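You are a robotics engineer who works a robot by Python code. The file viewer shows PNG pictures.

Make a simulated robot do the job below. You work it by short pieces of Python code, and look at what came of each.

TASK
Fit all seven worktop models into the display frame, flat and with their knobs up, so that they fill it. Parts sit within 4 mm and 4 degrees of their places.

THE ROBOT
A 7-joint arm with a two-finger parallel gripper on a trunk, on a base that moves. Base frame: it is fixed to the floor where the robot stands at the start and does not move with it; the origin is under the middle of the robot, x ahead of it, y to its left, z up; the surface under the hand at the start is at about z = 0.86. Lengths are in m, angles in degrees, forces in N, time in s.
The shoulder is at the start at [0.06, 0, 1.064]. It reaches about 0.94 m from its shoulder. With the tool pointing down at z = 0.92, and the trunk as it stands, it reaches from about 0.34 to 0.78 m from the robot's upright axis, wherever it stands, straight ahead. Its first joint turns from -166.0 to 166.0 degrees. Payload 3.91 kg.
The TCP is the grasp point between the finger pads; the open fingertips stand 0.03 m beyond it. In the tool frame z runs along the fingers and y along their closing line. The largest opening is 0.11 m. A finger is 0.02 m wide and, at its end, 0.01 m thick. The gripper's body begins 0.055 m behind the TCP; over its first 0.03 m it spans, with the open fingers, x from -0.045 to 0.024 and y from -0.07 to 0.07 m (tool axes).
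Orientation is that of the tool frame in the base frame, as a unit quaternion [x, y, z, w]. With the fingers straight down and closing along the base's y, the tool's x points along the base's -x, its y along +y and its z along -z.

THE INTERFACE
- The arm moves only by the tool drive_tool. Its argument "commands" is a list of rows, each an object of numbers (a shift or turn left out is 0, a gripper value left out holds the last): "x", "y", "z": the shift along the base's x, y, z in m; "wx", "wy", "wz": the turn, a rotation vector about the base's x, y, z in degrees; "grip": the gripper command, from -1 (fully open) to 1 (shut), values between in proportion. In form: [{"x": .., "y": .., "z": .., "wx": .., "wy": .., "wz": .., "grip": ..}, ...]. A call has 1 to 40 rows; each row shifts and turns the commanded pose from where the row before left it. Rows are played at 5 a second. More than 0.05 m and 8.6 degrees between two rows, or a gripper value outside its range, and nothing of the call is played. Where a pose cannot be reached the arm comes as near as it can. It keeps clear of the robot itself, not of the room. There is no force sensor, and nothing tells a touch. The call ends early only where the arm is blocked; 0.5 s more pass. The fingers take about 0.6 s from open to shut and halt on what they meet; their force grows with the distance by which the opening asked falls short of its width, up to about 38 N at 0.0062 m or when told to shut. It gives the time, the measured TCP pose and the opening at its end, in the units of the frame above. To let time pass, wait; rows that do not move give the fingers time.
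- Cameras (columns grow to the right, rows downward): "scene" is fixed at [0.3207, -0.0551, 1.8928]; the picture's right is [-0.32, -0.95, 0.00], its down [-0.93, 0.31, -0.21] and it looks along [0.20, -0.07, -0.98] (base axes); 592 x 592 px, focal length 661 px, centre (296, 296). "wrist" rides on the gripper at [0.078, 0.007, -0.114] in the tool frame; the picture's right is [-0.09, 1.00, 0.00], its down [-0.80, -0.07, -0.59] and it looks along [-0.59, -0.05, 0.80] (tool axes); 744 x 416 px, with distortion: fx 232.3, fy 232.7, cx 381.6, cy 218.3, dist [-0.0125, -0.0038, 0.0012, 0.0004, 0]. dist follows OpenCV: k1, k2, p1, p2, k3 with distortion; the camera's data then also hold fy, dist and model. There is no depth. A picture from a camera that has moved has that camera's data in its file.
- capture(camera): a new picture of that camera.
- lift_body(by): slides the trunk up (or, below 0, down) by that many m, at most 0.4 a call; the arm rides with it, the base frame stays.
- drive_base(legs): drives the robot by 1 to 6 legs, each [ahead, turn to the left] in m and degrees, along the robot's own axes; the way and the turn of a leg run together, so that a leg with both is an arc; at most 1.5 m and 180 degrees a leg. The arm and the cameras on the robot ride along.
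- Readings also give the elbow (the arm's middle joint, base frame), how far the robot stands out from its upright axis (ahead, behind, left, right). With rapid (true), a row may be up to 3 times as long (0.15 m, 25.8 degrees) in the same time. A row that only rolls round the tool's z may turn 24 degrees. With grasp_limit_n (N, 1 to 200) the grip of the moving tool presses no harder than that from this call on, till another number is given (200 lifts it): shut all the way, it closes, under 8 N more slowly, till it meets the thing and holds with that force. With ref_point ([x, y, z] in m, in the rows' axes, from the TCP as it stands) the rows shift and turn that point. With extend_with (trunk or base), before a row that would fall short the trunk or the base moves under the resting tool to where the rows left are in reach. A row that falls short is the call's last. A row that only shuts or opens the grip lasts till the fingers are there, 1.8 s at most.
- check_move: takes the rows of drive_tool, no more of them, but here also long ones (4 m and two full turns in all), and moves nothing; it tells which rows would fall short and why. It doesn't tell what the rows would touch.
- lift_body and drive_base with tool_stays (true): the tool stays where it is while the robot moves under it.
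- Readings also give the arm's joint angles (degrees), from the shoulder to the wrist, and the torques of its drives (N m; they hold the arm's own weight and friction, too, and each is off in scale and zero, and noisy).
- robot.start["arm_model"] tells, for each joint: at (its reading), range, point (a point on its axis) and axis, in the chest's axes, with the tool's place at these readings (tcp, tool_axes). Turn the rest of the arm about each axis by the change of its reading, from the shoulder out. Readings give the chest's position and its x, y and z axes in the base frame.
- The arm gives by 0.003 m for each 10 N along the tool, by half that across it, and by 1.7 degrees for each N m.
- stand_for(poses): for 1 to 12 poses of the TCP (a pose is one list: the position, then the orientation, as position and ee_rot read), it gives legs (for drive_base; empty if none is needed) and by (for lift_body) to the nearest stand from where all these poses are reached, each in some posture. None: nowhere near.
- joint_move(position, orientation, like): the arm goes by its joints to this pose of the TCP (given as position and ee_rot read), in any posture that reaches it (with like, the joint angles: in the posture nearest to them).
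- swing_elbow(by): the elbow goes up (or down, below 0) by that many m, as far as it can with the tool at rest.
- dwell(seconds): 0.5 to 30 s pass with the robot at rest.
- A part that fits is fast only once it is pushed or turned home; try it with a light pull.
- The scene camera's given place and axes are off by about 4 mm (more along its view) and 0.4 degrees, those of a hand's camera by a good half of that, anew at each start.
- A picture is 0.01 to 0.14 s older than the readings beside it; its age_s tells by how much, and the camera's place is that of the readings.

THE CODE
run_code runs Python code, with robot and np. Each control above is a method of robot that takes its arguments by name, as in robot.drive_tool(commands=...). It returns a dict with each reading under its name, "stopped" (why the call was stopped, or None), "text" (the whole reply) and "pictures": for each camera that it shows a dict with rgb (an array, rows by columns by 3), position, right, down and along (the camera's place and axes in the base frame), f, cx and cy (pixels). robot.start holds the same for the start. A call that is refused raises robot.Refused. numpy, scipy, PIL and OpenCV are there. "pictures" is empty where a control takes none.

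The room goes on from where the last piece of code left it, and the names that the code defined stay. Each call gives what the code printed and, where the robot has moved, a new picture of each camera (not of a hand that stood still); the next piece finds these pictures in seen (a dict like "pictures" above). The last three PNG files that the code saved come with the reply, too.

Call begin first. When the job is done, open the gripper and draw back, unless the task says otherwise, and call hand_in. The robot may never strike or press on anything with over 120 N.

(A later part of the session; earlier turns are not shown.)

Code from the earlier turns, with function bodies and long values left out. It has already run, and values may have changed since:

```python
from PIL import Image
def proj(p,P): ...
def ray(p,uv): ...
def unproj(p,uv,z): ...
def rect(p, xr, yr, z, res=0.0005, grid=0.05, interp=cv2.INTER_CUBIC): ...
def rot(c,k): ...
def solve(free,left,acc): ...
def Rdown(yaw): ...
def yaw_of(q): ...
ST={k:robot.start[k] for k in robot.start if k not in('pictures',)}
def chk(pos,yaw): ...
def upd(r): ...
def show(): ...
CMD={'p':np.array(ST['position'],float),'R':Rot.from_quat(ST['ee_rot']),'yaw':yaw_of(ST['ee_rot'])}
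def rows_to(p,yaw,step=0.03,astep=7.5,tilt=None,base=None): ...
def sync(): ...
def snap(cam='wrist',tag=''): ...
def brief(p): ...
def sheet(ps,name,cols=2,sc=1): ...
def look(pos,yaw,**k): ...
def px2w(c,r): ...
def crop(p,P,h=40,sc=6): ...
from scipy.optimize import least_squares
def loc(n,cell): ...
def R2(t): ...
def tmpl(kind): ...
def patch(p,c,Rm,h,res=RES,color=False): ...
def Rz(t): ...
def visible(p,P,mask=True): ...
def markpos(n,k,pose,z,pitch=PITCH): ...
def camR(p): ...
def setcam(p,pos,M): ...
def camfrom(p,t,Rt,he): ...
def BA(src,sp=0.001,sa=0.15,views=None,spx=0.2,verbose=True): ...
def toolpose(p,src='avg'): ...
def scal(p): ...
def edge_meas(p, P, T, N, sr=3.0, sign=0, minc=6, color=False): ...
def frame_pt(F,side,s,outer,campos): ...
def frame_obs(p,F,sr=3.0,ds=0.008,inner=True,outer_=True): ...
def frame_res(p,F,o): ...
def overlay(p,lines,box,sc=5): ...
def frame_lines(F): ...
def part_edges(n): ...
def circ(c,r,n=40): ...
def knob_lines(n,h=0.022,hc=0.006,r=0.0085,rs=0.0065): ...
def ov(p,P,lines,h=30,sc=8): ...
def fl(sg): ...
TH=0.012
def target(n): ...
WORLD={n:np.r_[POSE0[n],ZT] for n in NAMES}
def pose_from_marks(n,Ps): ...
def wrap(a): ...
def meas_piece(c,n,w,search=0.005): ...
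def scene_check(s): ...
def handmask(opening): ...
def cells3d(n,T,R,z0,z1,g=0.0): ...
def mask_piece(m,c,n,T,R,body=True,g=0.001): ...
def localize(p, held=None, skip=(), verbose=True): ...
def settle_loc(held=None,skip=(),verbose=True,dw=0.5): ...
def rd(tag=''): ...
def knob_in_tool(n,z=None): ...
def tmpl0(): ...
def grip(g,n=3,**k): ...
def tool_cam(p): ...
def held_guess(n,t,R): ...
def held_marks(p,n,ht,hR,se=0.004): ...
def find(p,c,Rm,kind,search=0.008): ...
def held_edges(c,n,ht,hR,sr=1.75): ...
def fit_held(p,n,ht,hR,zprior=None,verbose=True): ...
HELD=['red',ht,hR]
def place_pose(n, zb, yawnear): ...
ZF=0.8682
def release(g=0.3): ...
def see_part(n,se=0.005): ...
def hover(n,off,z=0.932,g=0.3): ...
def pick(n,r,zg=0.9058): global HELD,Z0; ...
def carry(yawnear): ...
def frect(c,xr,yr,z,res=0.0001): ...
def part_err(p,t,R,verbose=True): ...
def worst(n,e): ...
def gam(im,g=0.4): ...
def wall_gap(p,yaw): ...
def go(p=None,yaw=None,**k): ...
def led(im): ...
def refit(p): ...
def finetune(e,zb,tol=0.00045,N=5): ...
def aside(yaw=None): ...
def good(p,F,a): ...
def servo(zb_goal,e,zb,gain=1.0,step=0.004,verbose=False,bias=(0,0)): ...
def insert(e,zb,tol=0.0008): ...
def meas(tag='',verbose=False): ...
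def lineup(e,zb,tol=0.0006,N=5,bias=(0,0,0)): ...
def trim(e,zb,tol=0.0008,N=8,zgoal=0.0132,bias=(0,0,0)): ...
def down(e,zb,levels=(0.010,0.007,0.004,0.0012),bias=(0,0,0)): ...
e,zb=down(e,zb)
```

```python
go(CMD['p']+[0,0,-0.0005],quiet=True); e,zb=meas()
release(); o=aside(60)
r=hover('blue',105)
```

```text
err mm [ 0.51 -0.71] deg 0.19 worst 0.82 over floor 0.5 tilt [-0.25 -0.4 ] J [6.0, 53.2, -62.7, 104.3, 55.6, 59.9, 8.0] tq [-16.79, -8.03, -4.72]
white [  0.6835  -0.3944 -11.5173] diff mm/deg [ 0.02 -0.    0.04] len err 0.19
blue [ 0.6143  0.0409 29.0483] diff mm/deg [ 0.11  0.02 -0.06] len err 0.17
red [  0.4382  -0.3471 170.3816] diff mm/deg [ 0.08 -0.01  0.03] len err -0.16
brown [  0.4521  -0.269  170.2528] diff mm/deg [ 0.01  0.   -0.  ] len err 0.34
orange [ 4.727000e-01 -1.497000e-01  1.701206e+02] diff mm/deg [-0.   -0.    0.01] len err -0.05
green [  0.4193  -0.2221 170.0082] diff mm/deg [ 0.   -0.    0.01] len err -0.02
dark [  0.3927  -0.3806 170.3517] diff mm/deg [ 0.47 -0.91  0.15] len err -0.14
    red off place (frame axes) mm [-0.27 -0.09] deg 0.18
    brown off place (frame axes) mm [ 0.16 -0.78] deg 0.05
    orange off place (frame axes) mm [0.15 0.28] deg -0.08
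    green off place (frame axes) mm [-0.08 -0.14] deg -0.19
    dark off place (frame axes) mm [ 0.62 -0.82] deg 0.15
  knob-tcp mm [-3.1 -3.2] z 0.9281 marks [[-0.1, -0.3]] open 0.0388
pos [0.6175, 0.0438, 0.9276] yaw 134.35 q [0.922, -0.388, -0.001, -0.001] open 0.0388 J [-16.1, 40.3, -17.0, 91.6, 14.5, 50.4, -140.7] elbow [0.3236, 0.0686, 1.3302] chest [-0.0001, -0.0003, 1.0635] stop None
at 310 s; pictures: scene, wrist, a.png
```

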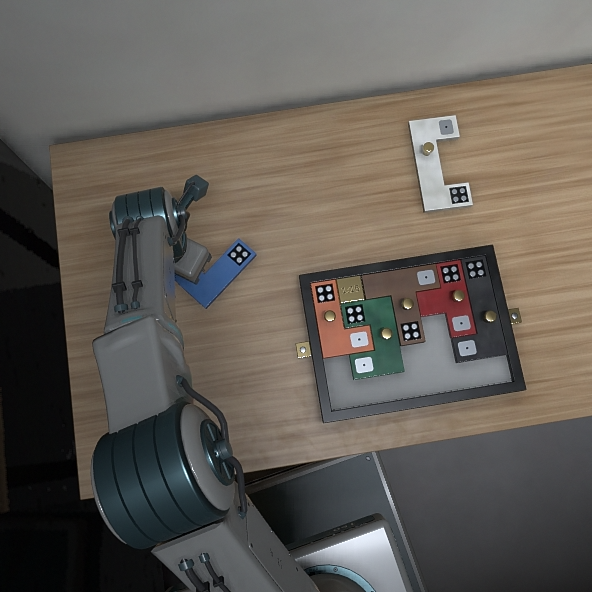

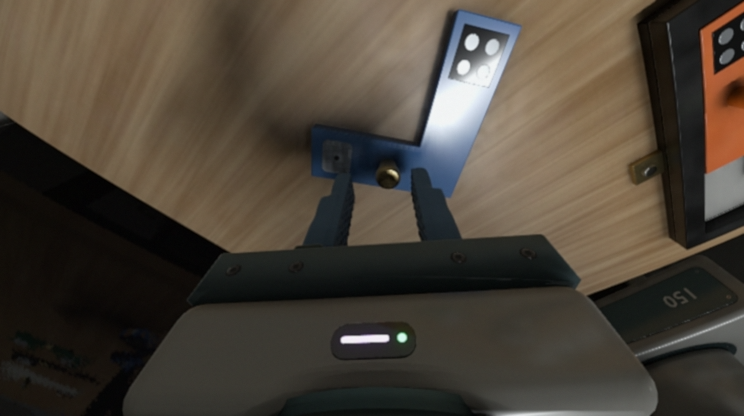

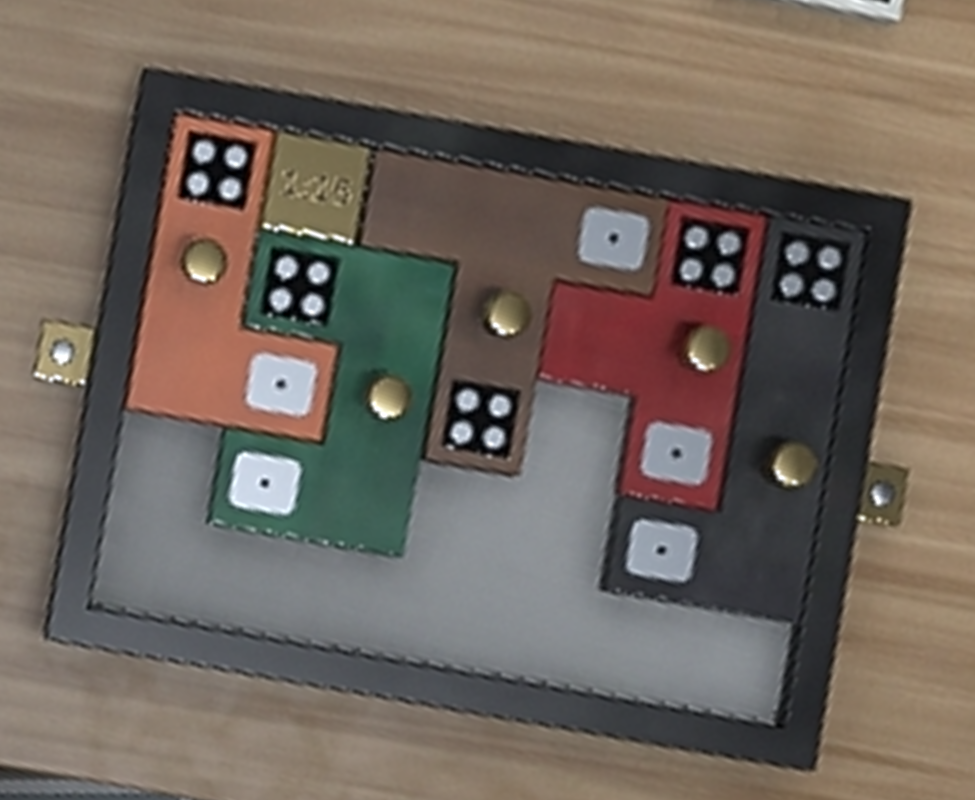

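```python
pick('blue',r)
def carry(yawnear):
    n=HELD[0]; pp,py=place_pose(n,0.900,yawnear); print(pp,py)
    go([*CMD['p'][:2],0.97],quiet=True)
    go([*pp[:2],0.97],py,step=0.02,astep=6,quiet=True)
    go(pp,step=0.01,quiet=True)
    p,t,R,c=settle_loc(HELD); print(held_marks(p,*HELD)); refit(p); e,zb,M=part_err(p,t,R); show()
    for zg in(0.890,0.886):
        e,zb,c,t,R=servo(zg,e,zb,gain=0.85,step=0.002,verbose=zg==0.886)
    return e,zb,c,t,R
e,zb,c,t,R=carry(95)
```

```text
knob-tcp mm [1.  0.3] z 0.9141 marks [[0.6, -0.3]] open 0.0388
  knob-tcp mm [-1.1  1.3] z 0.9067 marks [[-0.3, 1.3]] open 0.0388
  knob-tcp mm [ 0.7 -0.8] z 0.9048 marks [[-0.5, 0.2]] open 0.0388
  knob-tcp mm [-0.2  0.1] z 0.9053 marks [[-0.4, -0.4]] open 0.0388
  opening 0.0169
  loc dx [ 0.1  -0.02 -0.25  0.01 -0.02  0.  ] sd [0.58 0.6  0.41 0.07] pts {} edges {(0, 1): (1, -0.02)}
  Z0 0.03288563051870917
  held blue [-0.05 -0.08 33.37] yaw -74.90 tilt [ 0.07 -0.02] marks [([324.13, 171.54], 0.97), None] res [-0.01 -0.02] edges 17 0.15
  held blue [ 2.200e-01 -3.000e-02  3.313e+01] yaw -75.17 tilt [-0.11 -0.15] marks [([324.01, 171.55], 0.96), None] res [ 0.03 -0.03] edges 18 0.18
pos [0.6132, 0.0395, 0.9356] yaw 134.20 q [0.921, -0.389, -0.001, 0.001] open 0.0169 J [-16.9, 39.6, -18.3, 92.1, 14.9, 50.9, -141.3] elbow [0.322, 0.0671, 1.3353] chest [-0.0, -0.0003, 1.0642] stop None
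[ 0.36636301 -0.2937823   0.94512635] 95.0290762716428
  loc dx [ 0.12 -1.01  0.42 -0.01  0.    0.11] sd [0.1  0.09 0.13 0.04] pts {'red0': 0.17, 'red1': 0.08, 'bro0': 0.15, 'dar0': 0.06} edges {(0, 1): (4, 0.05), (1, 1): (39, -0.07)}
  true [ 0.3674 -0.2918  0.9436] true-cmd [ 1.   2.  -1.6] rot err [ 0.16 -0.03  0.41]
[(array([324.16330762, 171.61717144]), 0.9961040062782612, array([-8.51397178e-05,  6.40889294e-05])), (array([483.31021287,  59.50522045]), 0.9273845597526691, array([-0.00045483,  0.00040996]))]
  refit [-0.25  0.03 -0.02  0.26]
  marks in hand moved mm [array([ 0., -0.]), array([ 0., -0.])]
  ERR mm [1.02 2.32] deg 0.16 (over floor 30.2 mm) tilt [ 0.11 -0.03]
pos [0.3669, -0.2916, 0.9426] yaw 95.35 q [0.739, -0.673, -0.001, -0.001] open 0.0169 J [16.7, 25.3, -32.1, 119.9, 20.7, 40.2, -157.7] elbow [0.2365, -0.0736, 1.3939] chest [-0.0001, -0.0005, 1.0636] stop None
moved [-0.9 -2.  -8.4] -> err mm [ 0.91 -1.  ] deg 0.21 worst 1.44 over floor 21.9 tilt [ 0.06 -0.03] tq [0.06, -13.81, -1.88, -5.58]
  loc dx [ 0.29 -0.52  0.04  0.01 -0.02  0.1 ] sd [0.08 0.08 0.1  0.04] pts {'red0': 0.2, 'red1': 0.1, 'bro0': 0.17, 'dar0': 0.05} edges {(0, 1): (27, 0.05), (1, 1): (37, -0.09)}
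  true [ 0.3664 -0.2931  0.9309] true-cmd [ 1.6  1.8 -1.7] rot err [ 0.17 -0.07  0.61]
  marks in hand moved mm [array([-0.04,  0.05]), array([0.07, 0.04])]
  ERR mm [0. 1.] deg 0.18 (over floor 17.6 mm) tilt [ 0.07 -0.04]
moved [-0.8  0.8 -4.1] -> err mm [0. 1.] deg 0.18 worst 1.18 over floor 17.6 tilt [ 0.07 -0.04] tq [0.3, -13.78, -1.96, -5.57]
at 328 s; pictures: scene, wrist
```

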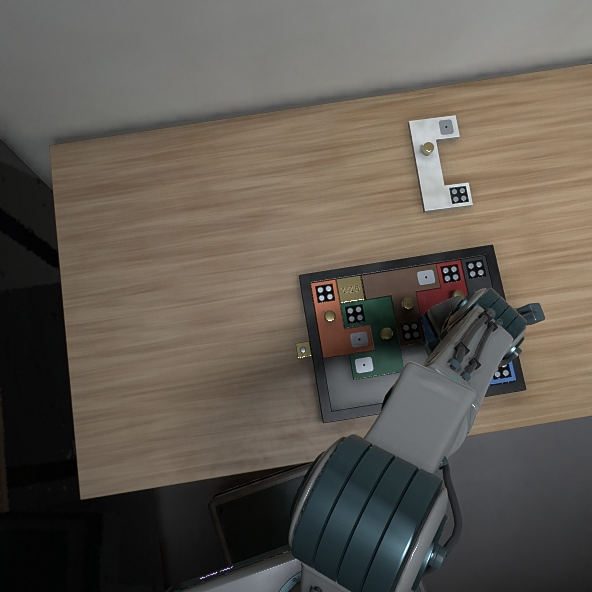

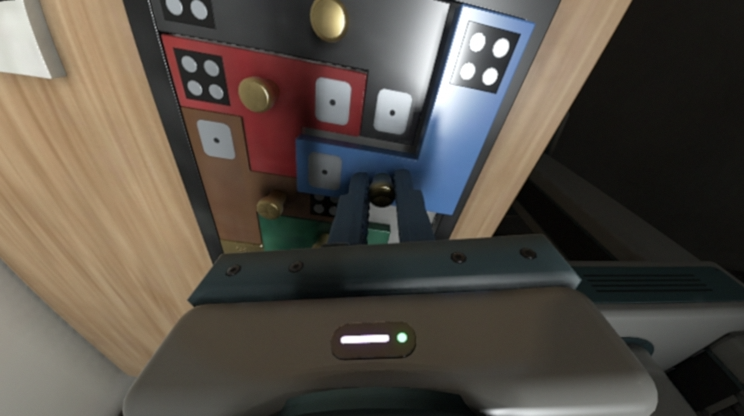

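```python
B=(-0.00017,-0.00043,0)
e,zb=trim(e,zb,tol=0.00075,N=12,bias=B); e,zb=down(e,zb,bias=B)
```

```text
trim err mm [0.81 0.81] deg 0.19 worst 1.14 over floor 14.3 tilt [ 0.08 -0.02] J [19.6, 26.8, -28.8, 120.3, 21.0, 37.7, -158.1] tq [-13.71, -1.73, -5.46]
 trim err mm [ 0.67 -0.14] deg 0.18 worst 1.00 over floor 13.4 tilt [ 0.08 -0.03] J [19.8, 27.0, -28.7, 120.2, 21.1, 37.6, -158.3] tq [-13.96, -1.53, -5.62]
 trim err mm [-0.43 -0.82] deg 0.19 worst 1.07 over floor 12.5 tilt [ 0.09 -0.03] J [20.0, 27.1, -28.7, 120.3, 21.2, 37.5, -158.5] tq [-13.81, -1.46, -5.47]
 down err mm [-0.23 -0.87] deg 0.18 worst 1.09 over floor 10.3 tilt [ 0.1  -0.02] J [20.2, 27.3, -28.5, 120.4, 21.4, 37.2, -158.7] tq [-13.97, -1.47, -5.46]
 down err mm [-0.03 -0.86] deg 0.18 worst 1.04 over floor 8.1 tilt [ 0.08 -0.03] J [20.3, 27.6, -28.3, 120.4, 21.5, 36.9, -158.8] tq [-14.05, -1.73, -5.52]
 down err mm [-0.34 -1.1 ] deg 0.14 worst 1.29 over floor 3.9 tilt [0.09 0.02] J [20.8, 28.0, -27.8, 120.5, 21.9, 36.3, -159.2] tq [-14.12, -1.54, -5.23]
 down err mm [ 0.17 -0.17] deg 0.10 worst 0.37 over floor 0.5 tilt [0.12 0.14] J [20.8, 28.4, -27.6, 120.7, 22.1, 35.8, -159.1] tq [-14.17, -1.42, -5.18]
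at 338 s; pictures: scene, wrist
```

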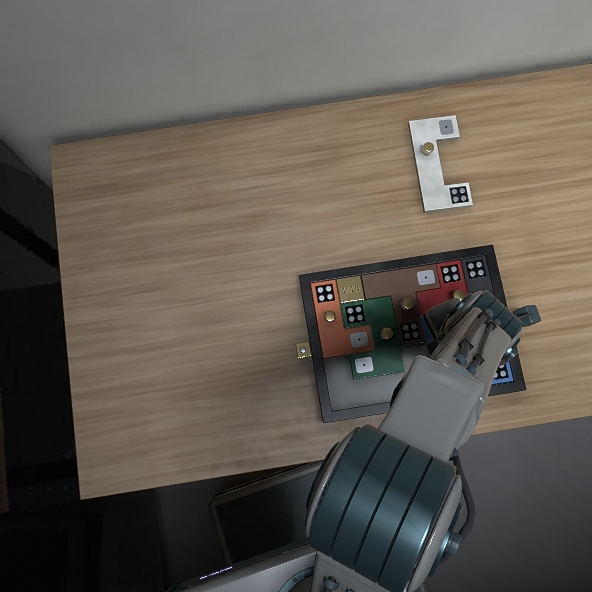

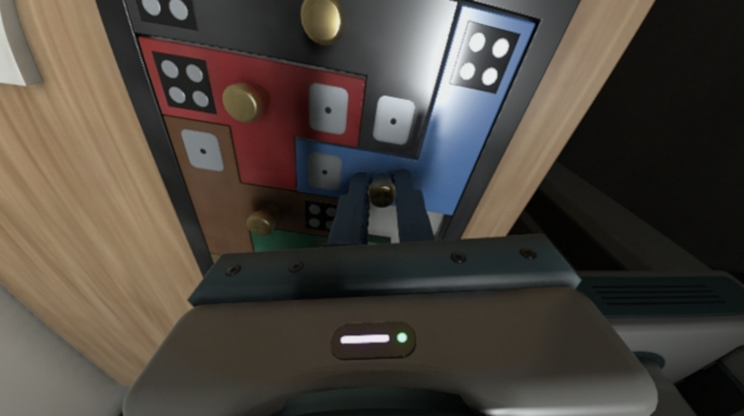

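```python
release(); o=aside(40)
W0=robot.start['pictures']['wrist']
print('leg foot',unproj(W0,[[516,92]],0.0),'base corners',unproj(W0,[[424,68],[548,62]],0.25),unproj(W0,[[424,68],[548,62]],0.3))
Image.fromarray(gam(W0['rgb'][0:208,372:744],0.45)).resize((1488,832),Image.LANCZOS).save('b.png')
print(ST['stands out'])
print(chk([*WORLD['white'][:2],0.905],68))
```

```text
white [  0.6835  -0.3944 -11.521 ] diff mm/deg [ 0.04 -0.01  0.04] len err 0.20
red [  0.4382  -0.3471 170.3714] diff mm/deg [ 0.03 -0.01 -0.01] len err -0.22
brown [  0.4522  -0.2685 169.9516] diff mm/deg [ 0.09  0.53 -0.3 ] len err 0.25
orange [ 4.727000e-01 -1.497000e-01  1.701229e+02] diff mm/deg [-0.   -0.01  0.  ] len err -0.04
green [  0.4193  -0.2221 170.0095] diff mm/deg [-0. -0.  0.] len err -0.01
dark [  0.3927  -0.3806 170.3489] diff mm/deg [-0.01  0.   -0.  ] len err -0.13
blue [ 0.3665 -0.2942 -9.7806] diff mm/deg [ 0.08 -0.24  0.02] len err 0.21
    red off place (frame axes) mm [-0.24 -0.09] deg 0.17
    brown off place (frame axes) mm [ 0.16 -0.24] deg -0.25
    orange off place (frame axes) mm [0.15 0.27] deg -0.07
    green off place (frame axes) mm [-0.08 -0.14] deg -0.19
    dark off place (frame axes) mm [ 0.61 -0.82] deg 0.15
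    blue off place (frame axes) mm [ 0.12 -0.23] deg 0.02
leg foot [[0.38309052 0.25481245 0.        ]] base corners [[ 0.22996562 -0.22696699  0.25      ]
 [ 0.24648306  0.22223834  0.25      ]] [[ 0.22631402 -0.23441481  0.3       ]
 [ 0.24200823  0.1924019   0.3       ]]
[0.555, 0.25, 0.258, 0.258]
would fall short: row 1 (row 1: the arm is stretched; short by 0.005 m and 0.0 degrees; no clear posture reaches the last pose from here; it does with the base 0.1 m ahead and 0.0 to the left; it does with the tool turned by [-11.0, -28.0, 0.0] degrees about the base axes; with extend_with the robot looks for a place from which the rows are in reach)
at 345 s; pictures: scene, wrist, a.png, b.png
```

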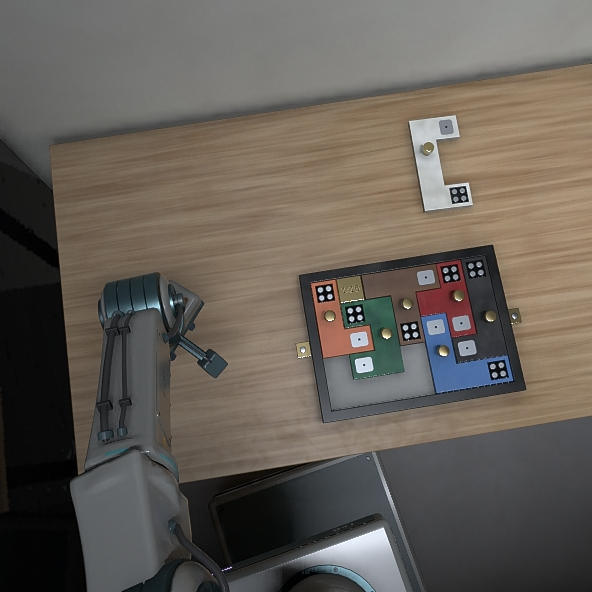

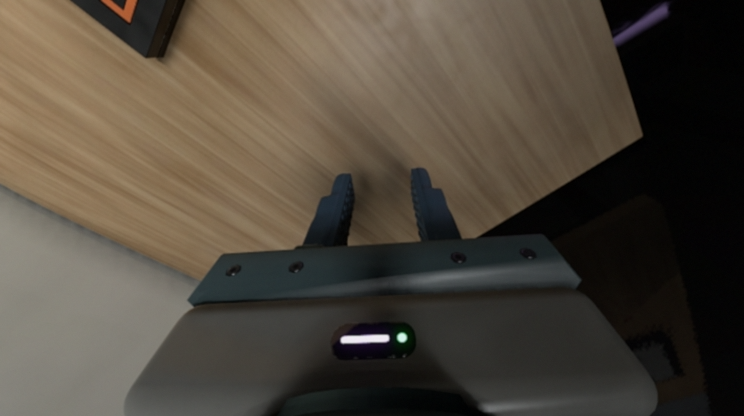

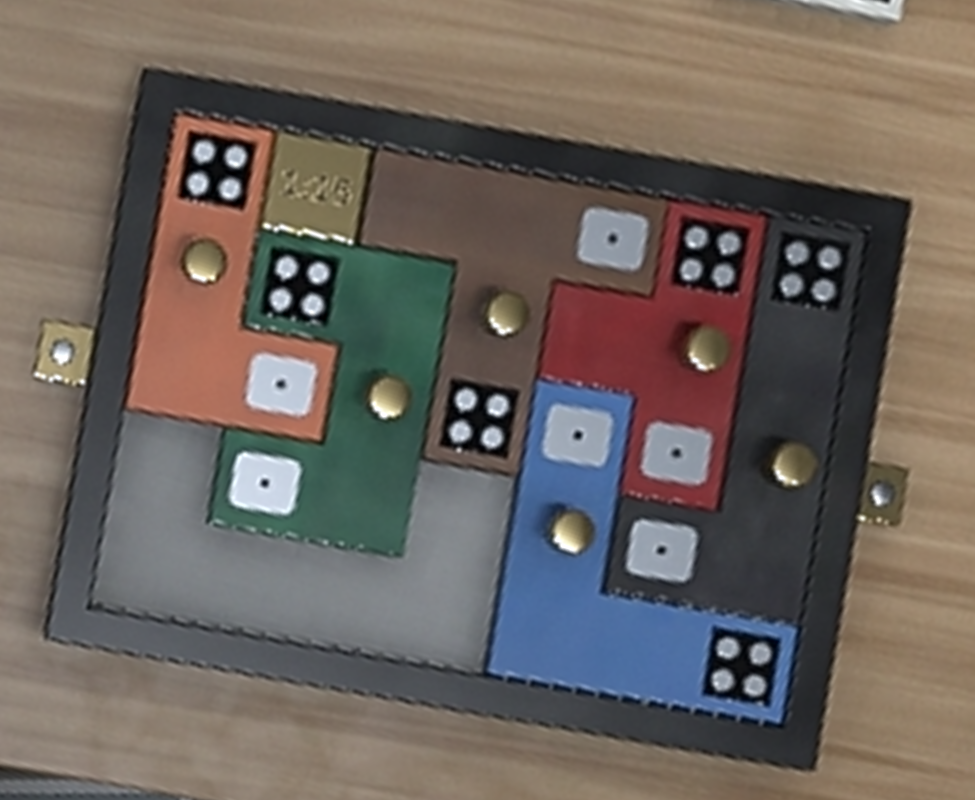

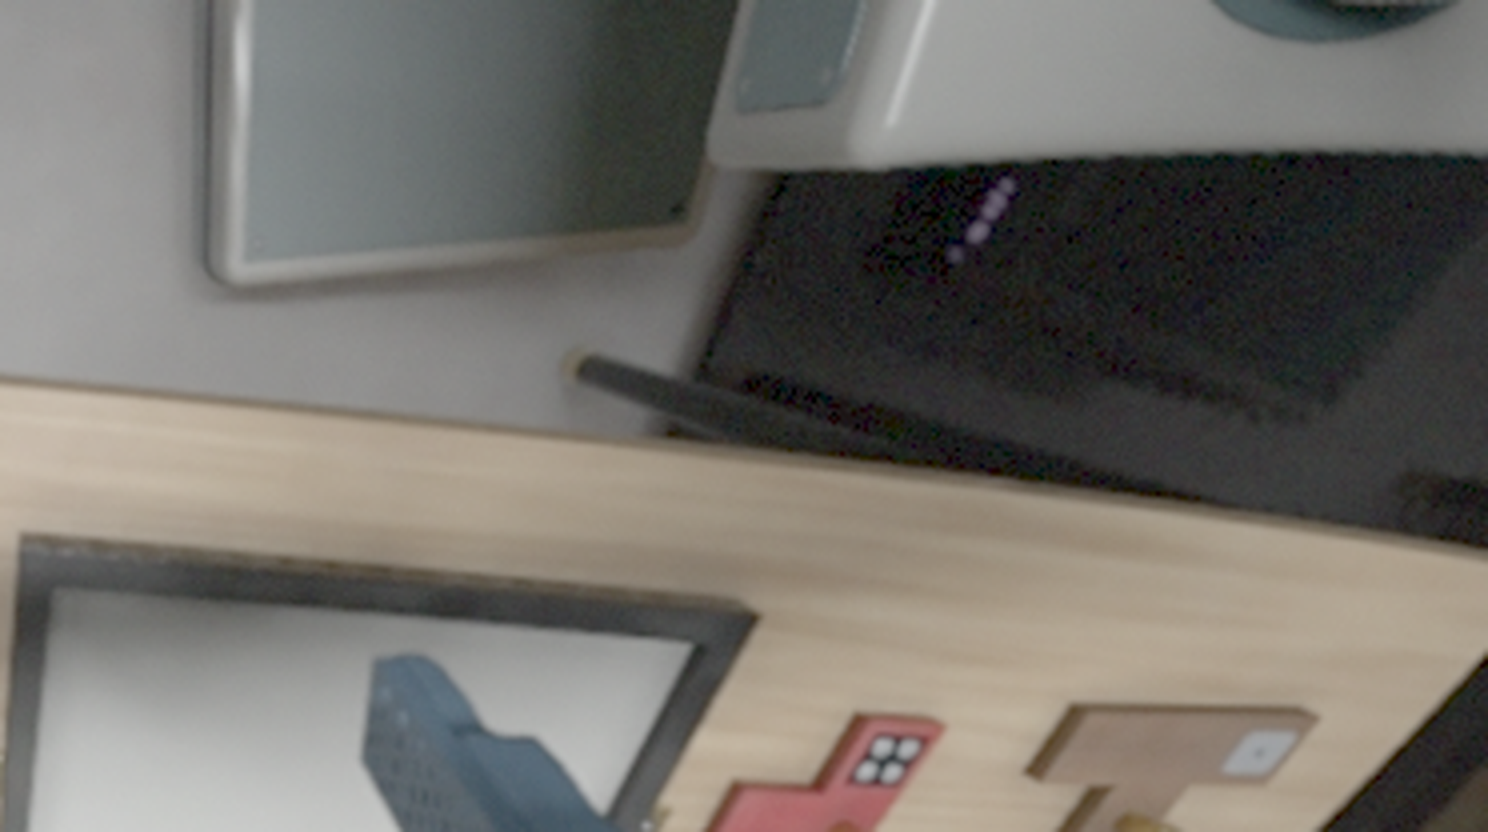

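```python
go([0.50,-0.12,0.99],40,quiet=True)
r=upd(robot.drive_base(legs=[[0.03,0]])); print(r['text'])
upd(robot.dwell(seconds=1.0)); sync(); print(CMD['p'],CMD['yaw'])
p,t,R,c=settle_loc()
print(chk([*WORLD['white'][:2],0.905],68)); print(chk([*WORLD['white'][:2],0.975],68))
```

```text
time_s: 347.4
position: [0.5295, -0.1177, 0.9897]
ee_rot: [-0.345, 0.939, 0.002, 0.001]
opening: 0.0389
joint angles: [-13.6, 24.8, -35.4, 111.4, 18.9, 49.5, -72.2]
joint torques: [0.12, -12.67, -1.67, -5.95, 0.01, 0.02, -0.03]
elbow: [0.2749, 0.0215, 1.3985]
trunk travel left (down, up): [-0.509, 0.101]
robot x, y, heading: [0.0309, 0.0001, 0.1]
stands out: [0.559, 0.25, 0.258, 0.258]
chest position: [0.0296, -0.0, 1.064]
chest axes: [[1.0, -0.0011, -0.0004], [0.0011, 1.0, -0.0001], [0.0004, 0.0001, 1.0]]
[ 0.5292 -0.1173  0.9899] 40.49491583580699
  loc dx [ 0.61 -1.2   0.07 -0.01 -0.02 -0.01] sd [0.2  0.16 0.42 0.05] pts {'ora1': 0.04} edges {(1, 1): (29, 0.01), (3, 1): (21, -0.01)}
  true [ 0.5302 -0.1183  0.9902] true-cmd [ 1.  -1.   0.3] rot err [ 0.01  0.   -0.06]
every row is in reach
every row is in reach
at 349 s; pictures: scene, wrist
```

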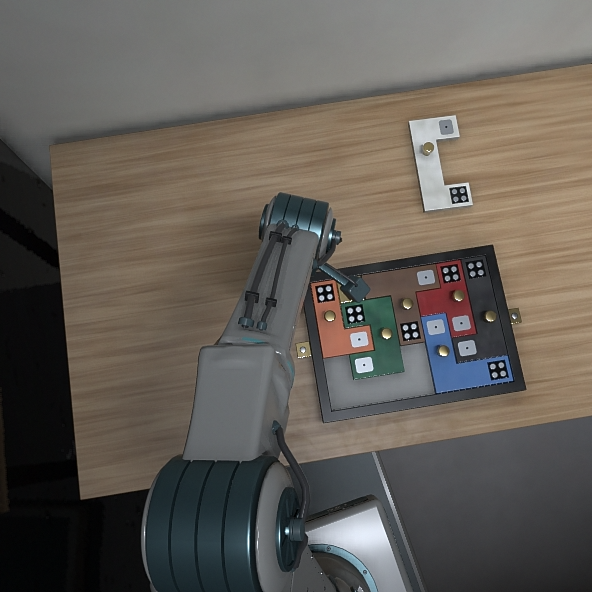

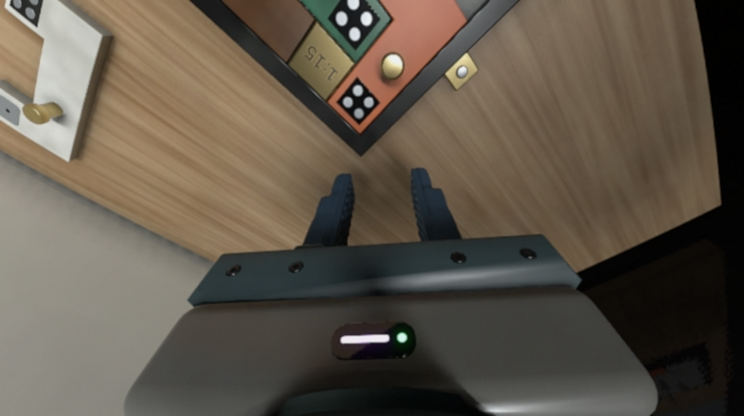

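```python
w=WORLD['white']; T=target('white')
way=[([w[0],w[1],0.975],78.4),([w[0],w[1],0.905],78.4),([w[0],w[1],0.97],78.4),([0.50,-0.28,0.97],-10),([0.43,-0.22,0.97],-100),([T[0],T[1],0.97],-189.8),([T[0],T[1],0.912],-189.8)]
rows=[];pp=CMD['p'];yy=CMD['yaw']
for q,y in way:
    d=np.array(q)-pp; rows.append(dict(x=d[0],y=d[1],z=d[2],wz=y-yy)); pp=np.array(q);yy=y; print(round(wall_gap(q,y),3),end=' ')
print(robot.check_move(commands=rows)['text'])
r=hover('white',90); print(ST['joint torques'])
```

```text
0.029 0.029 0.029 0.265 0.315 0.381 0.381 every row is in reach
  knob-tcp mm [-1.2  1.1] z 0.9315 marks [[0.1, -0.3]] open 0.0389
pos [0.6851, -0.3952, 0.9321] yaw 78.14 q [-0.63, 0.776, 0.002, 0.001] open 0.0389 J [27.9, 68.1, -20.0, 35.3, 19.0, 78.7, -117.7] elbow [0.4049, -0.1832, 1.1713] chest [0.0287, 0.0004, 1.0636] stop None
[0.18, -24.14, -1.17, -7.04, 0.02, -0.03, -0.02]
at 353 s; pictures: scene, wrist
```

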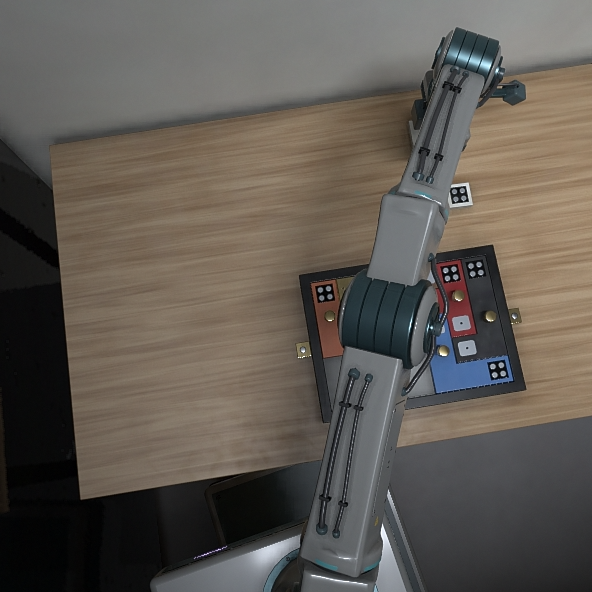

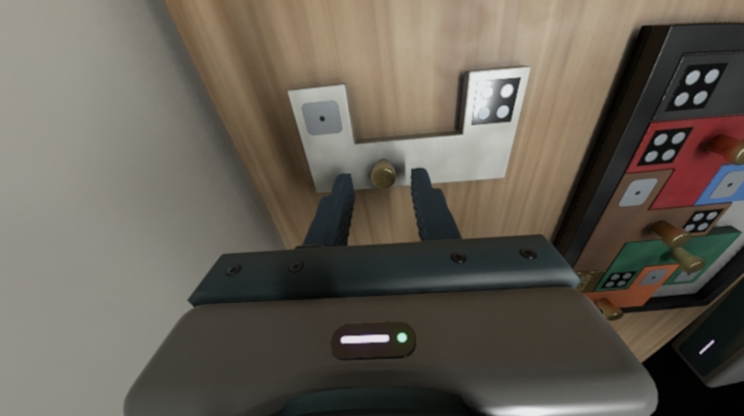

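```python
pick('white',r)
go([*CMD['p'][:2],0.972],quiet=True)
go([0.52,-0.26,0.972],step=0.02,quiet=True)
go(None,-60,astep=6,quiet=True); go(None,-189.8,astep=6,quiet=True); show()
e,zb,c,t,R=carry(-190)
```

```text
knob-tcp mm [0.1 0.2] z 0.9126 marks [[0.3, 0.6], [-0.3, 0.7]] open 0.0389
  knob-tcp mm [-0.   0.1] z 0.9059 marks [[-0.6, 0.6], [-0.7, 0.7]] open 0.0389
  opening 0.0171
  loc dx [ 0.62 -0.66 -0.01 -0.02 -0.01 -0.07] sd [0.33 0.17 0.31 0.04] pts {'red1': 0.07, 'bro0': 0.02, 'ora0': 0.05, 'gre1': 0.12} edges {(3, 0): (9, 0.23), (3, 1): (15, -0.2)}
  Z0 0.03381410186949209
  held white [ 0.09  0.14 33.71] yaw -90.28 tilt [-0.3   0.26] marks [([311.02, 127.7], 1.0), ([510.28, 109.39], 0.94)] res [-0.02 -0.01 -0.02 -0.03] edges 18 0.18
  held white [ 0.07  0.14 33.7 ] yaw -90.27 tilt [-0.26  0.29] marks [([311.03, 127.72], 1.0), ([510.24, 109.41], 0.94)] res [-0.01 -0.   -0.01 -0.03] edges 17 0.18
pos [0.6837, -0.3945, 0.9359] yaw 78.14 q [-0.63, 0.776, 0.002, 0.002] open 0.0171 J [27.9, 67.3, -19.4, 36.2, 18.5, 78.4, -117.7] elbow [0.4069, -0.1808, 1.1785] chest [0.0285, -0.0008, 1.064] stop None
pos [0.5196, -0.2614, 0.9715] yaw 170.13 q [0.996, -0.086, 0.0, 0.002] open 0.0171 J [-18.3, 59.6, -79.9, 102.8, 61.6, 74.7, 112.0] elbow [0.4135, 0.0691, 1.249] chest [0.0293, 0.0002, 1.0644] stop None
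[ 0.34738235 -0.16878978  0.94569839] -190.07645762613595
  loc dx [ 0.   -0.2   1.39  0.37  0.02 -0.05] sd [0.1  0.1  0.24 0.03] pts {'red0': 0.05, 'ora0': 0.21, 'gre0': 0.18, 'dar0': 0.04, 'blu0': 0.06, 'blu1': 0.42} edges {(0, 1): (18, 0.13), (2, 1): (14, -0.25)}
  true [ 0.3467 -0.171   0.9474] true-cmd [-0.7 -2.2  1.7] rot err [ 0.38 -0.03 -0.44]
[(array([311.08368845, 127.75128177]), 0.9748410285678903, array([-3.32147453e-05,  2.10094934e-05])), (array([509.49467265, 109.51018477]), 0.9732207151456335, array([4.16756663e-04, 3.55909293e-05]))]
  refit [-0.15 -0.16  0.47  0.01]
  marks in hand moved mm [array([-0.04, -0.  ]), array([ 0.03, -0.01])]
  ERR mm [-0.82 -1.79] deg -0.45 (over floor 33.0 mm) tilt [-0.33 -0.62]
pos [0.3456, -0.1703, 0.9456] yaw 169.56 q [0.996, -0.091, 0.0, 0.0] open 0.0171 J [-36.9, 51.6, -91.0, 140.3, 62.5, 62.0, 93.8] elbow [0.3487, 0.1482, 1.3011] chest [0.0299, 0.0004, 1.0637] stop None
moved [  0.7   1.5 -11.2] -> err mm [0.44 0.97] deg 0.04 worst 1.07 over floor 20.7 tilt [-0.28 -0.6 ] tq [0.22, -10.33, -6.99, -3.67]
  loc dx [-0.05  0.22  0.8   0.14 -0.04 -0.05] sd [0.07 0.1  0.13 0.02] pts {'red0': 0.03, 'ora0': 0.23, 'gre0': 0.13, 'dar0': 0.13, 'blu0': 0.16, 'blu1': 0.48} edges {(0, 1): (20, 0.13), (2, 1): (12, -0.44), (3, 1): (15, -0.2)}
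  true [ 0.3477 -0.1688  0.9327] true-cmd [ 0.  -0.7  1.2] rot err [ 0.3  -0.02 -0.34]
  marks in hand moved mm [array([-0.  ,  0.03]), array([ 0.09, -0.01])]
  ERR mm [0.25 0.32] deg 0.04 (over floor 18.3 mm) tilt [-0.32 -0.54]
moved [-0.4 -0.8 -2.9] -> err mm [0.25 0.32] deg 0.04 worst 0.39 over floor 18.3 tilt [-0.32 -0.54] tq [0.13, -10.7, -6.93, -3.72]
at 381 s; pictures: scene, wrist
```

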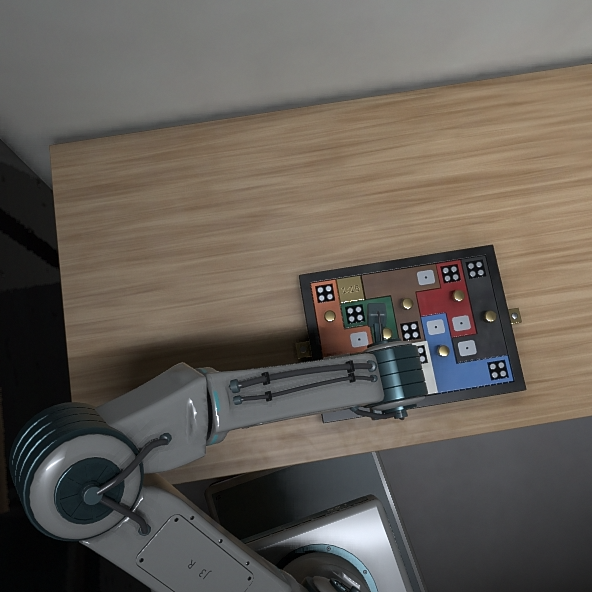

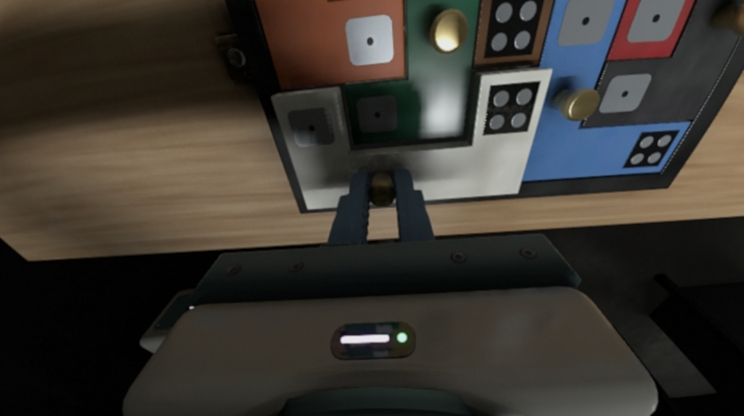

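```python
B=(0,-0.0001,0)
go(CMD['p']+[0,0,ZF+0.0145-zb],step=0.001,quiet=True); e,zb=meas()
e,zb=trim(e,zb,tol=0.00065,N=12,zgoal=0.014,bias=B); e,zb=down(e,zb,levels=(0.0105,0.0075,0.004,0.0012),bias=B)
```

```text
err mm [0.63 0.54] deg 0.04 worst 0.68 over floor 13.3 tilt [-0.33 -0.54] J [-35.3, 52.2, -87.0, 141.0, 65.8, 60.0, 91.9] tq [-10.59, -7.18, -3.52]
 trim err mm [ 1.4  -0.62] deg 0.05 worst 1.57 over floor 14.2 tilt [-0.31 -0.54] J [-35.1, 52.2, -87.0, 140.7, 65.6, 60.1, 92.0] tq [-10.67, -7.09, -3.31]
 trim err mm [-0.34  0.08] deg 0.02 worst 0.37 over floor 13.1 tilt [-0.3  -0.57] J [-35.2, 52.2, -87.0, 141.1, 65.8, 59.9, 91.7] tq [-10.54, -7.15, -3.63]
 down err mm [-1.57 -0.32] deg 0.04 worst 1.54 over floor 11.0 tilt [-0.34 -0.54] J [-34.8, 52.2, -86.6, 141.3, 66.2, 59.6, 91.2] tq [-10.73, -6.99, -3.44]
 down err mm [ 0.17 -0.51] deg 0.04 worst 0.49 over floor 8.1 tilt [-0.33 -0.52] J [-34.5, 52.4, -85.9, 141.1, 66.7, 59.4, 91.2] tq [-10.91, -6.93, -3.35]
 down err mm [-0.07  0.54] deg -0.05 worst 0.53 over floor 4.5 tilt [-0.28 -0.48] J [-34.4, 52.6, -85.2, 141.4, 67.5, 59.0, 91.0] tq [-10.82, -6.62, -3.43]
 down err mm [ 0.93 -0.77] deg 0.02 worst 1.09 over floor 0.9 tilt [-0.34 -0.36] J [-33.7, 52.8, -84.3, 141.2, 68.1, 58.6, 90.7] tq [-11.04, -6.82, -4.02]
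at 390 s; pictures: scene, wrist
```

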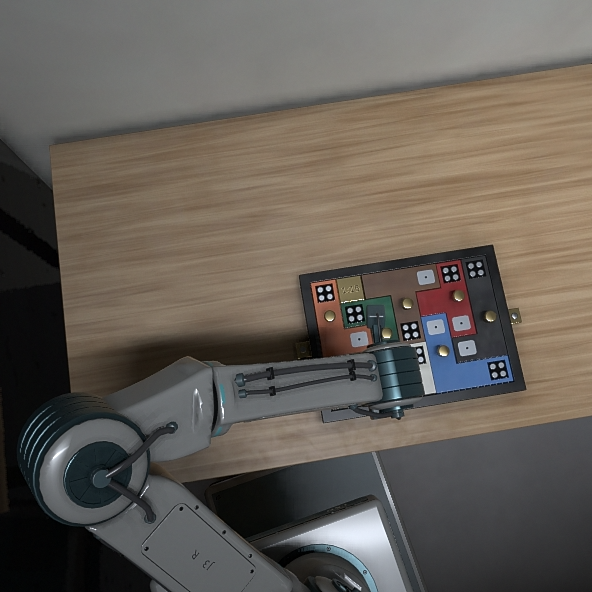

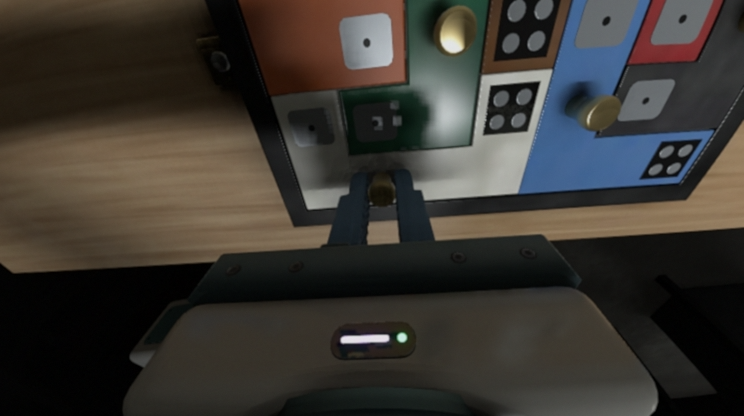

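```python
go(CMD['p']+[-0.0005,0.0003,-0.0008],step=0.001,quiet=True); e,zb=meas()
release()
V=[]
def view(pos,yaw):
    go(pos,yaw,quiet=True); upd(robot.dwell(seconds=0.6)); V.append(snap())
view([0.43,-0.26,0.985],-189.8)
view([0.42,-0.32,0.985],-100)
view([0.44,-0.25,0.985],-10)
view([0.42,-0.20,0.985],75)
o=aside(20)
sheet(V,'b.png')
```

```text
err mm [ 0.29 -0.63] deg 0.16 worst 0.68 over floor 0.3 tilt [-0.48 -0.27] J [-33.8, 52.7, -84.3, 141.5, 68.4, 58.3, 90.2] tq [-10.72, -6.32, -2.72]
red [  0.4382  -0.3471 170.3713] diff mm/deg [ 0.01 -0.   -0.  ] len err -0.23
brown [  0.4525  -0.2687 170.1697] diff mm/deg [ 0.3  -0.21  0.22] len err 0.28
orange [ 4.729000e-01 -1.497000e-01  1.701617e+02] diff mm/deg [ 0.26 -0.02  0.04] len err -0.07
green [  0.4197  -0.2222 170.2288] diff mm/deg [ 0.4  -0.06  0.22] len err 0.04
dark [  0.3927  -0.3805 170.3461] diff mm/deg [-0.  0. -0.] len err -0.14
blue [ 0.3665 -0.2942 -9.784 ] diff mm/deg [ 0.01 -0.   -0.  ] len err 0.21
white [ 0.3478 -0.1695 80.3365] diff mm/deg [ 0.39 -0.58  0.14] len err 0.15
    red off place (frame axes) mm [-0.24 -0.09] deg 0.17
    brown off place (frame axes) mm [ 0.49 -0.39] deg -0.03
    orange off place (frame axes) mm [0.41 0.3 ] deg -0.04
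    green off place (frame axes) mm [ 0.32 -0.13] deg 0.03
    dark off place (frame axes) mm [ 0.61 -0.81] deg 0.15
    blue off place (frame axes) mm [ 0.12 -0.23] deg 0.02
    white off place (frame axes) mm [ 0.48 -0.51] deg 0.14
at 410 s; pictures: scene, wrist, a.png, b.png
```

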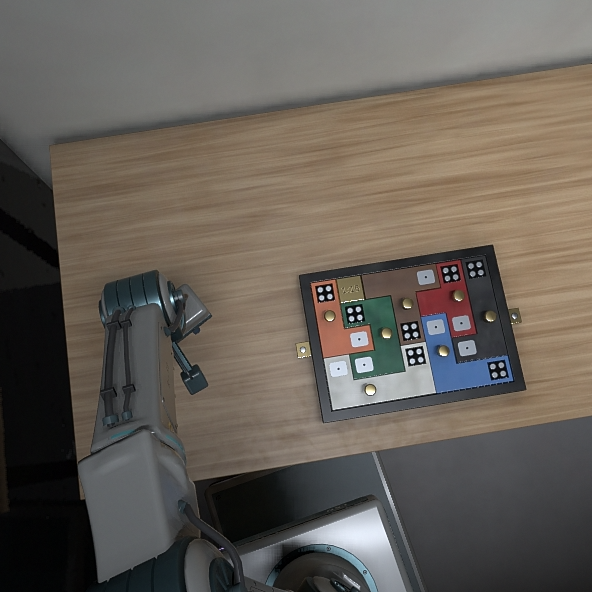

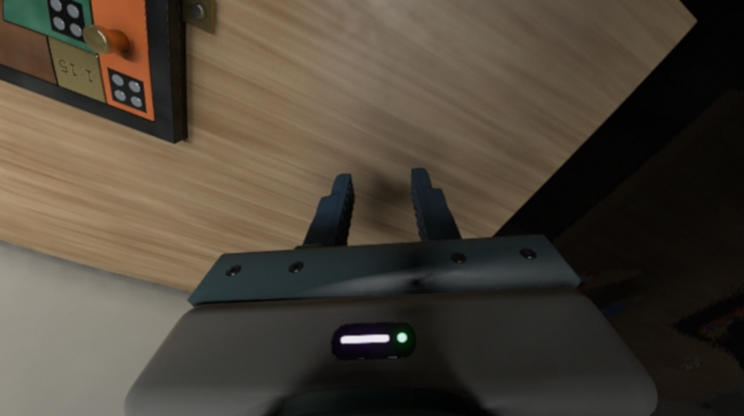

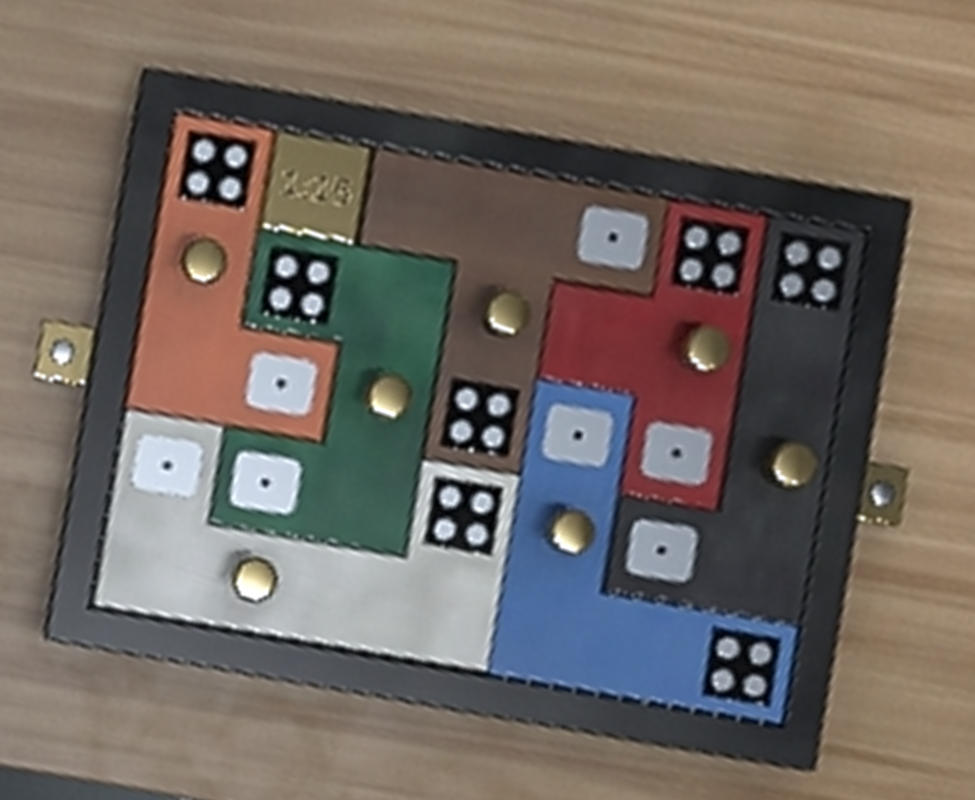

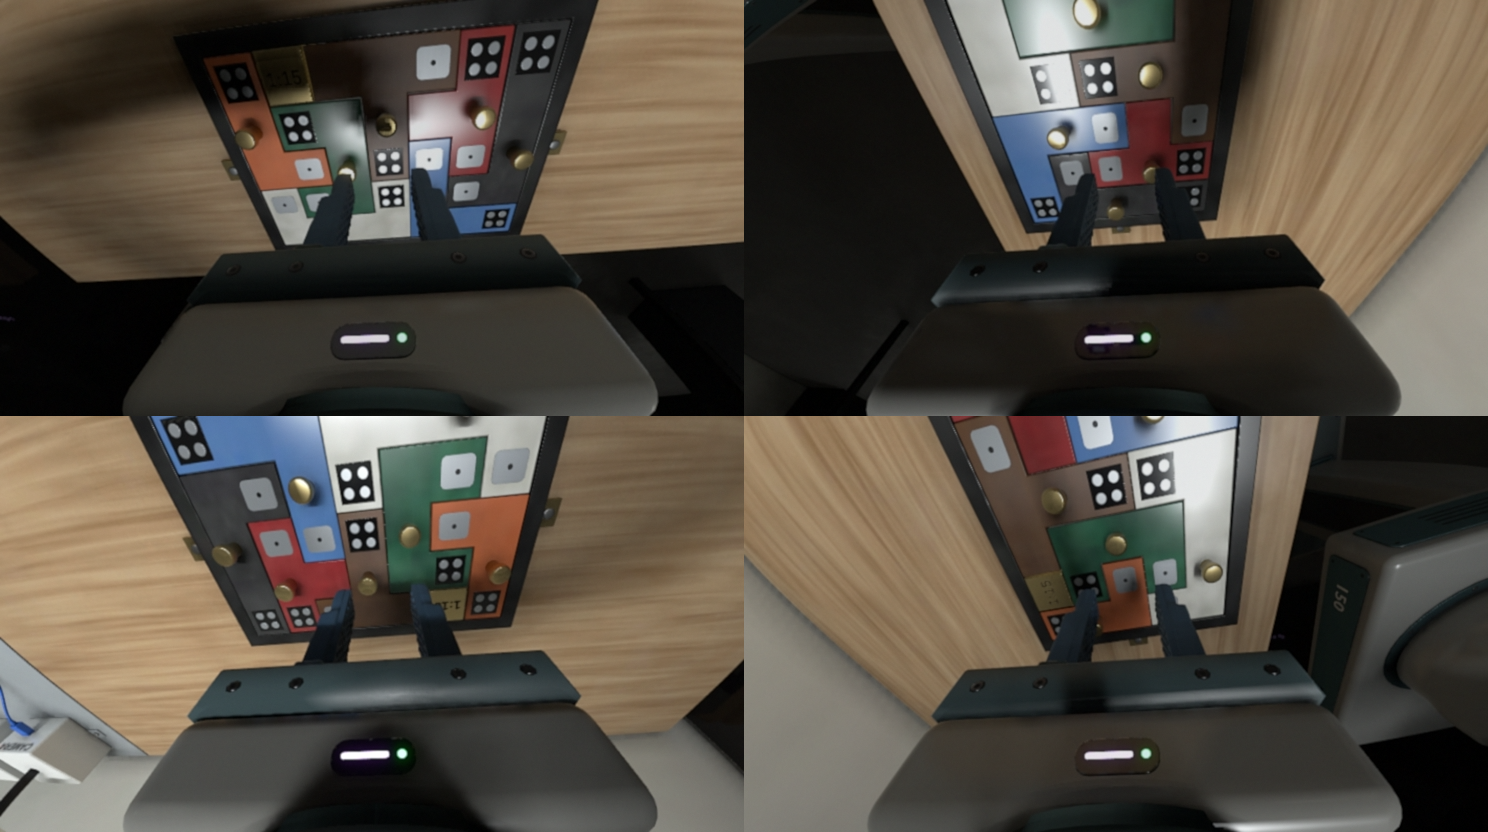

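```python
cs=[localize(p,verbose=False)[2] for p in V]+[scal(snap('scene'))]
for n,w in WORLD.items():
    out=[]
    for k in(0,1):
        P=markpos(n,k,w[:3],w[3]); ob=[(c,f[0]) for c in cs for f in [find(c,P,Rz(w[2]),k,0.003)] if f and f[1]>0.9]
        s=least_squares(lambda x:np.concatenate([proj(c,x)-u for c,u in ob]),P,x_scale=1e-3)
        out.append('%+.2f mm (%d views)'%((s.x[2]-ZF-TH)*1000,len(ob)))
    print(n,'height of marks against a seated top:',out)
go([0.42,-0.10,1.06],0,grip=-1,quiet=True); go([0.30,-0.38,1.13],0,quiet=True); upd(robot.dwell(seconds=2)); show()
o=scene_check(snap('scene'))
```

```text
red height of marks against a seated top: ['-0.12 mm (4 views)', '-0.22 mm (3 views)']
brown height of marks against a seated top: ['-0.00 mm (4 views)', '+0.11 mm (5 views)']
orange height of marks against a seated top: ['+0.03 mm (4 views)', '-0.12 mm (3 views)']
green height of marks against a seated top: ['-0.40 mm (3 views)', '-0.01 mm (3 views)']
dark height of marks against a seated top: ['-0.03 mm (3 views)', '-0.28 mm (3 views)']
blue height of marks against a seated top: ['-0.01 mm (4 views)', '-0.53 mm (2 views)']
white height of marks against a seated top: ['+0.14 mm (3 views)', '+0.03 mm (4 views)']
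pos [0.3003, -0.3822, 1.1277] yaw -0.23 q [0.002, 1.0, -0.001, 0.001] open 0.1095 J [10.1, 16.4, -61.1, 103.3, 15.3, 69.3, -75.6] elbow [0.2061, -0.0545, 1.4237] chest [0.0293, -0.0004, 1.0639] stop None
red [  0.4382  -0.3471 170.3673] diff mm/deg [-0.03 -0.   -0.  ] len err -0.17
brown [  0.4525  -0.2687 170.213 ] diff mm/deg [-0.01 -0.03  0.04] len err 0.22
orange [ 4.729000e-01 -1.497000e-01  1.701506e+02] diff mm/deg [-0.02  0.   -0.01] len err -0.04
green [  0.4197  -0.2222 170.209 ] diff mm/deg [-0.02  0.   -0.02] len err 0.02
dark [  0.3927  -0.3805 170.3347] diff mm/deg [ 0.02  0.   -0.01] len err -0.18
blue [ 0.3665 -0.2942 -9.7844] diff mm/deg [-0.02  0.   -0.  ] len err 0.18
white [ 0.3478 -0.1696 80.3861] diff mm/deg [ 0.01 -0.05  0.05] len err 0.18
at 416 s; pictures: scene, wrist
```

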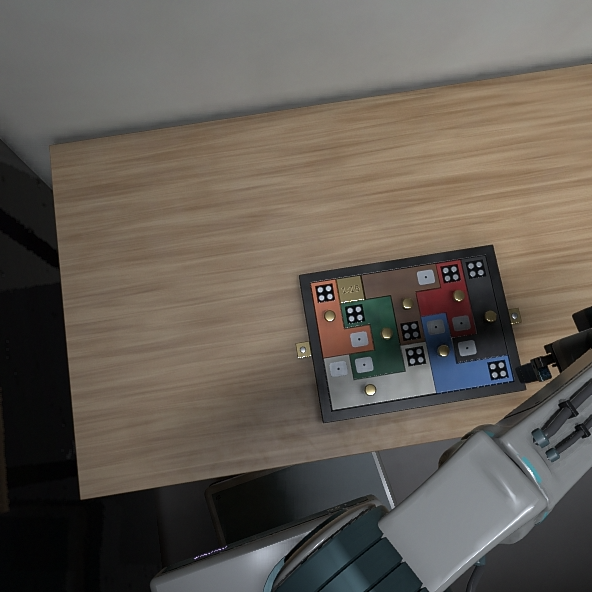

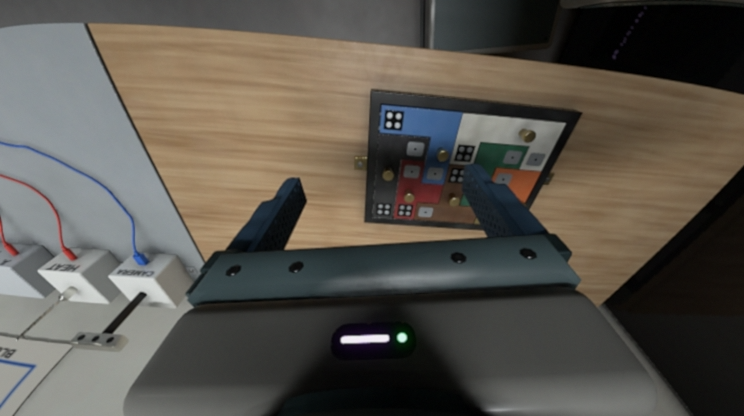

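Request:
hand_in()

```text
Handed in.
```

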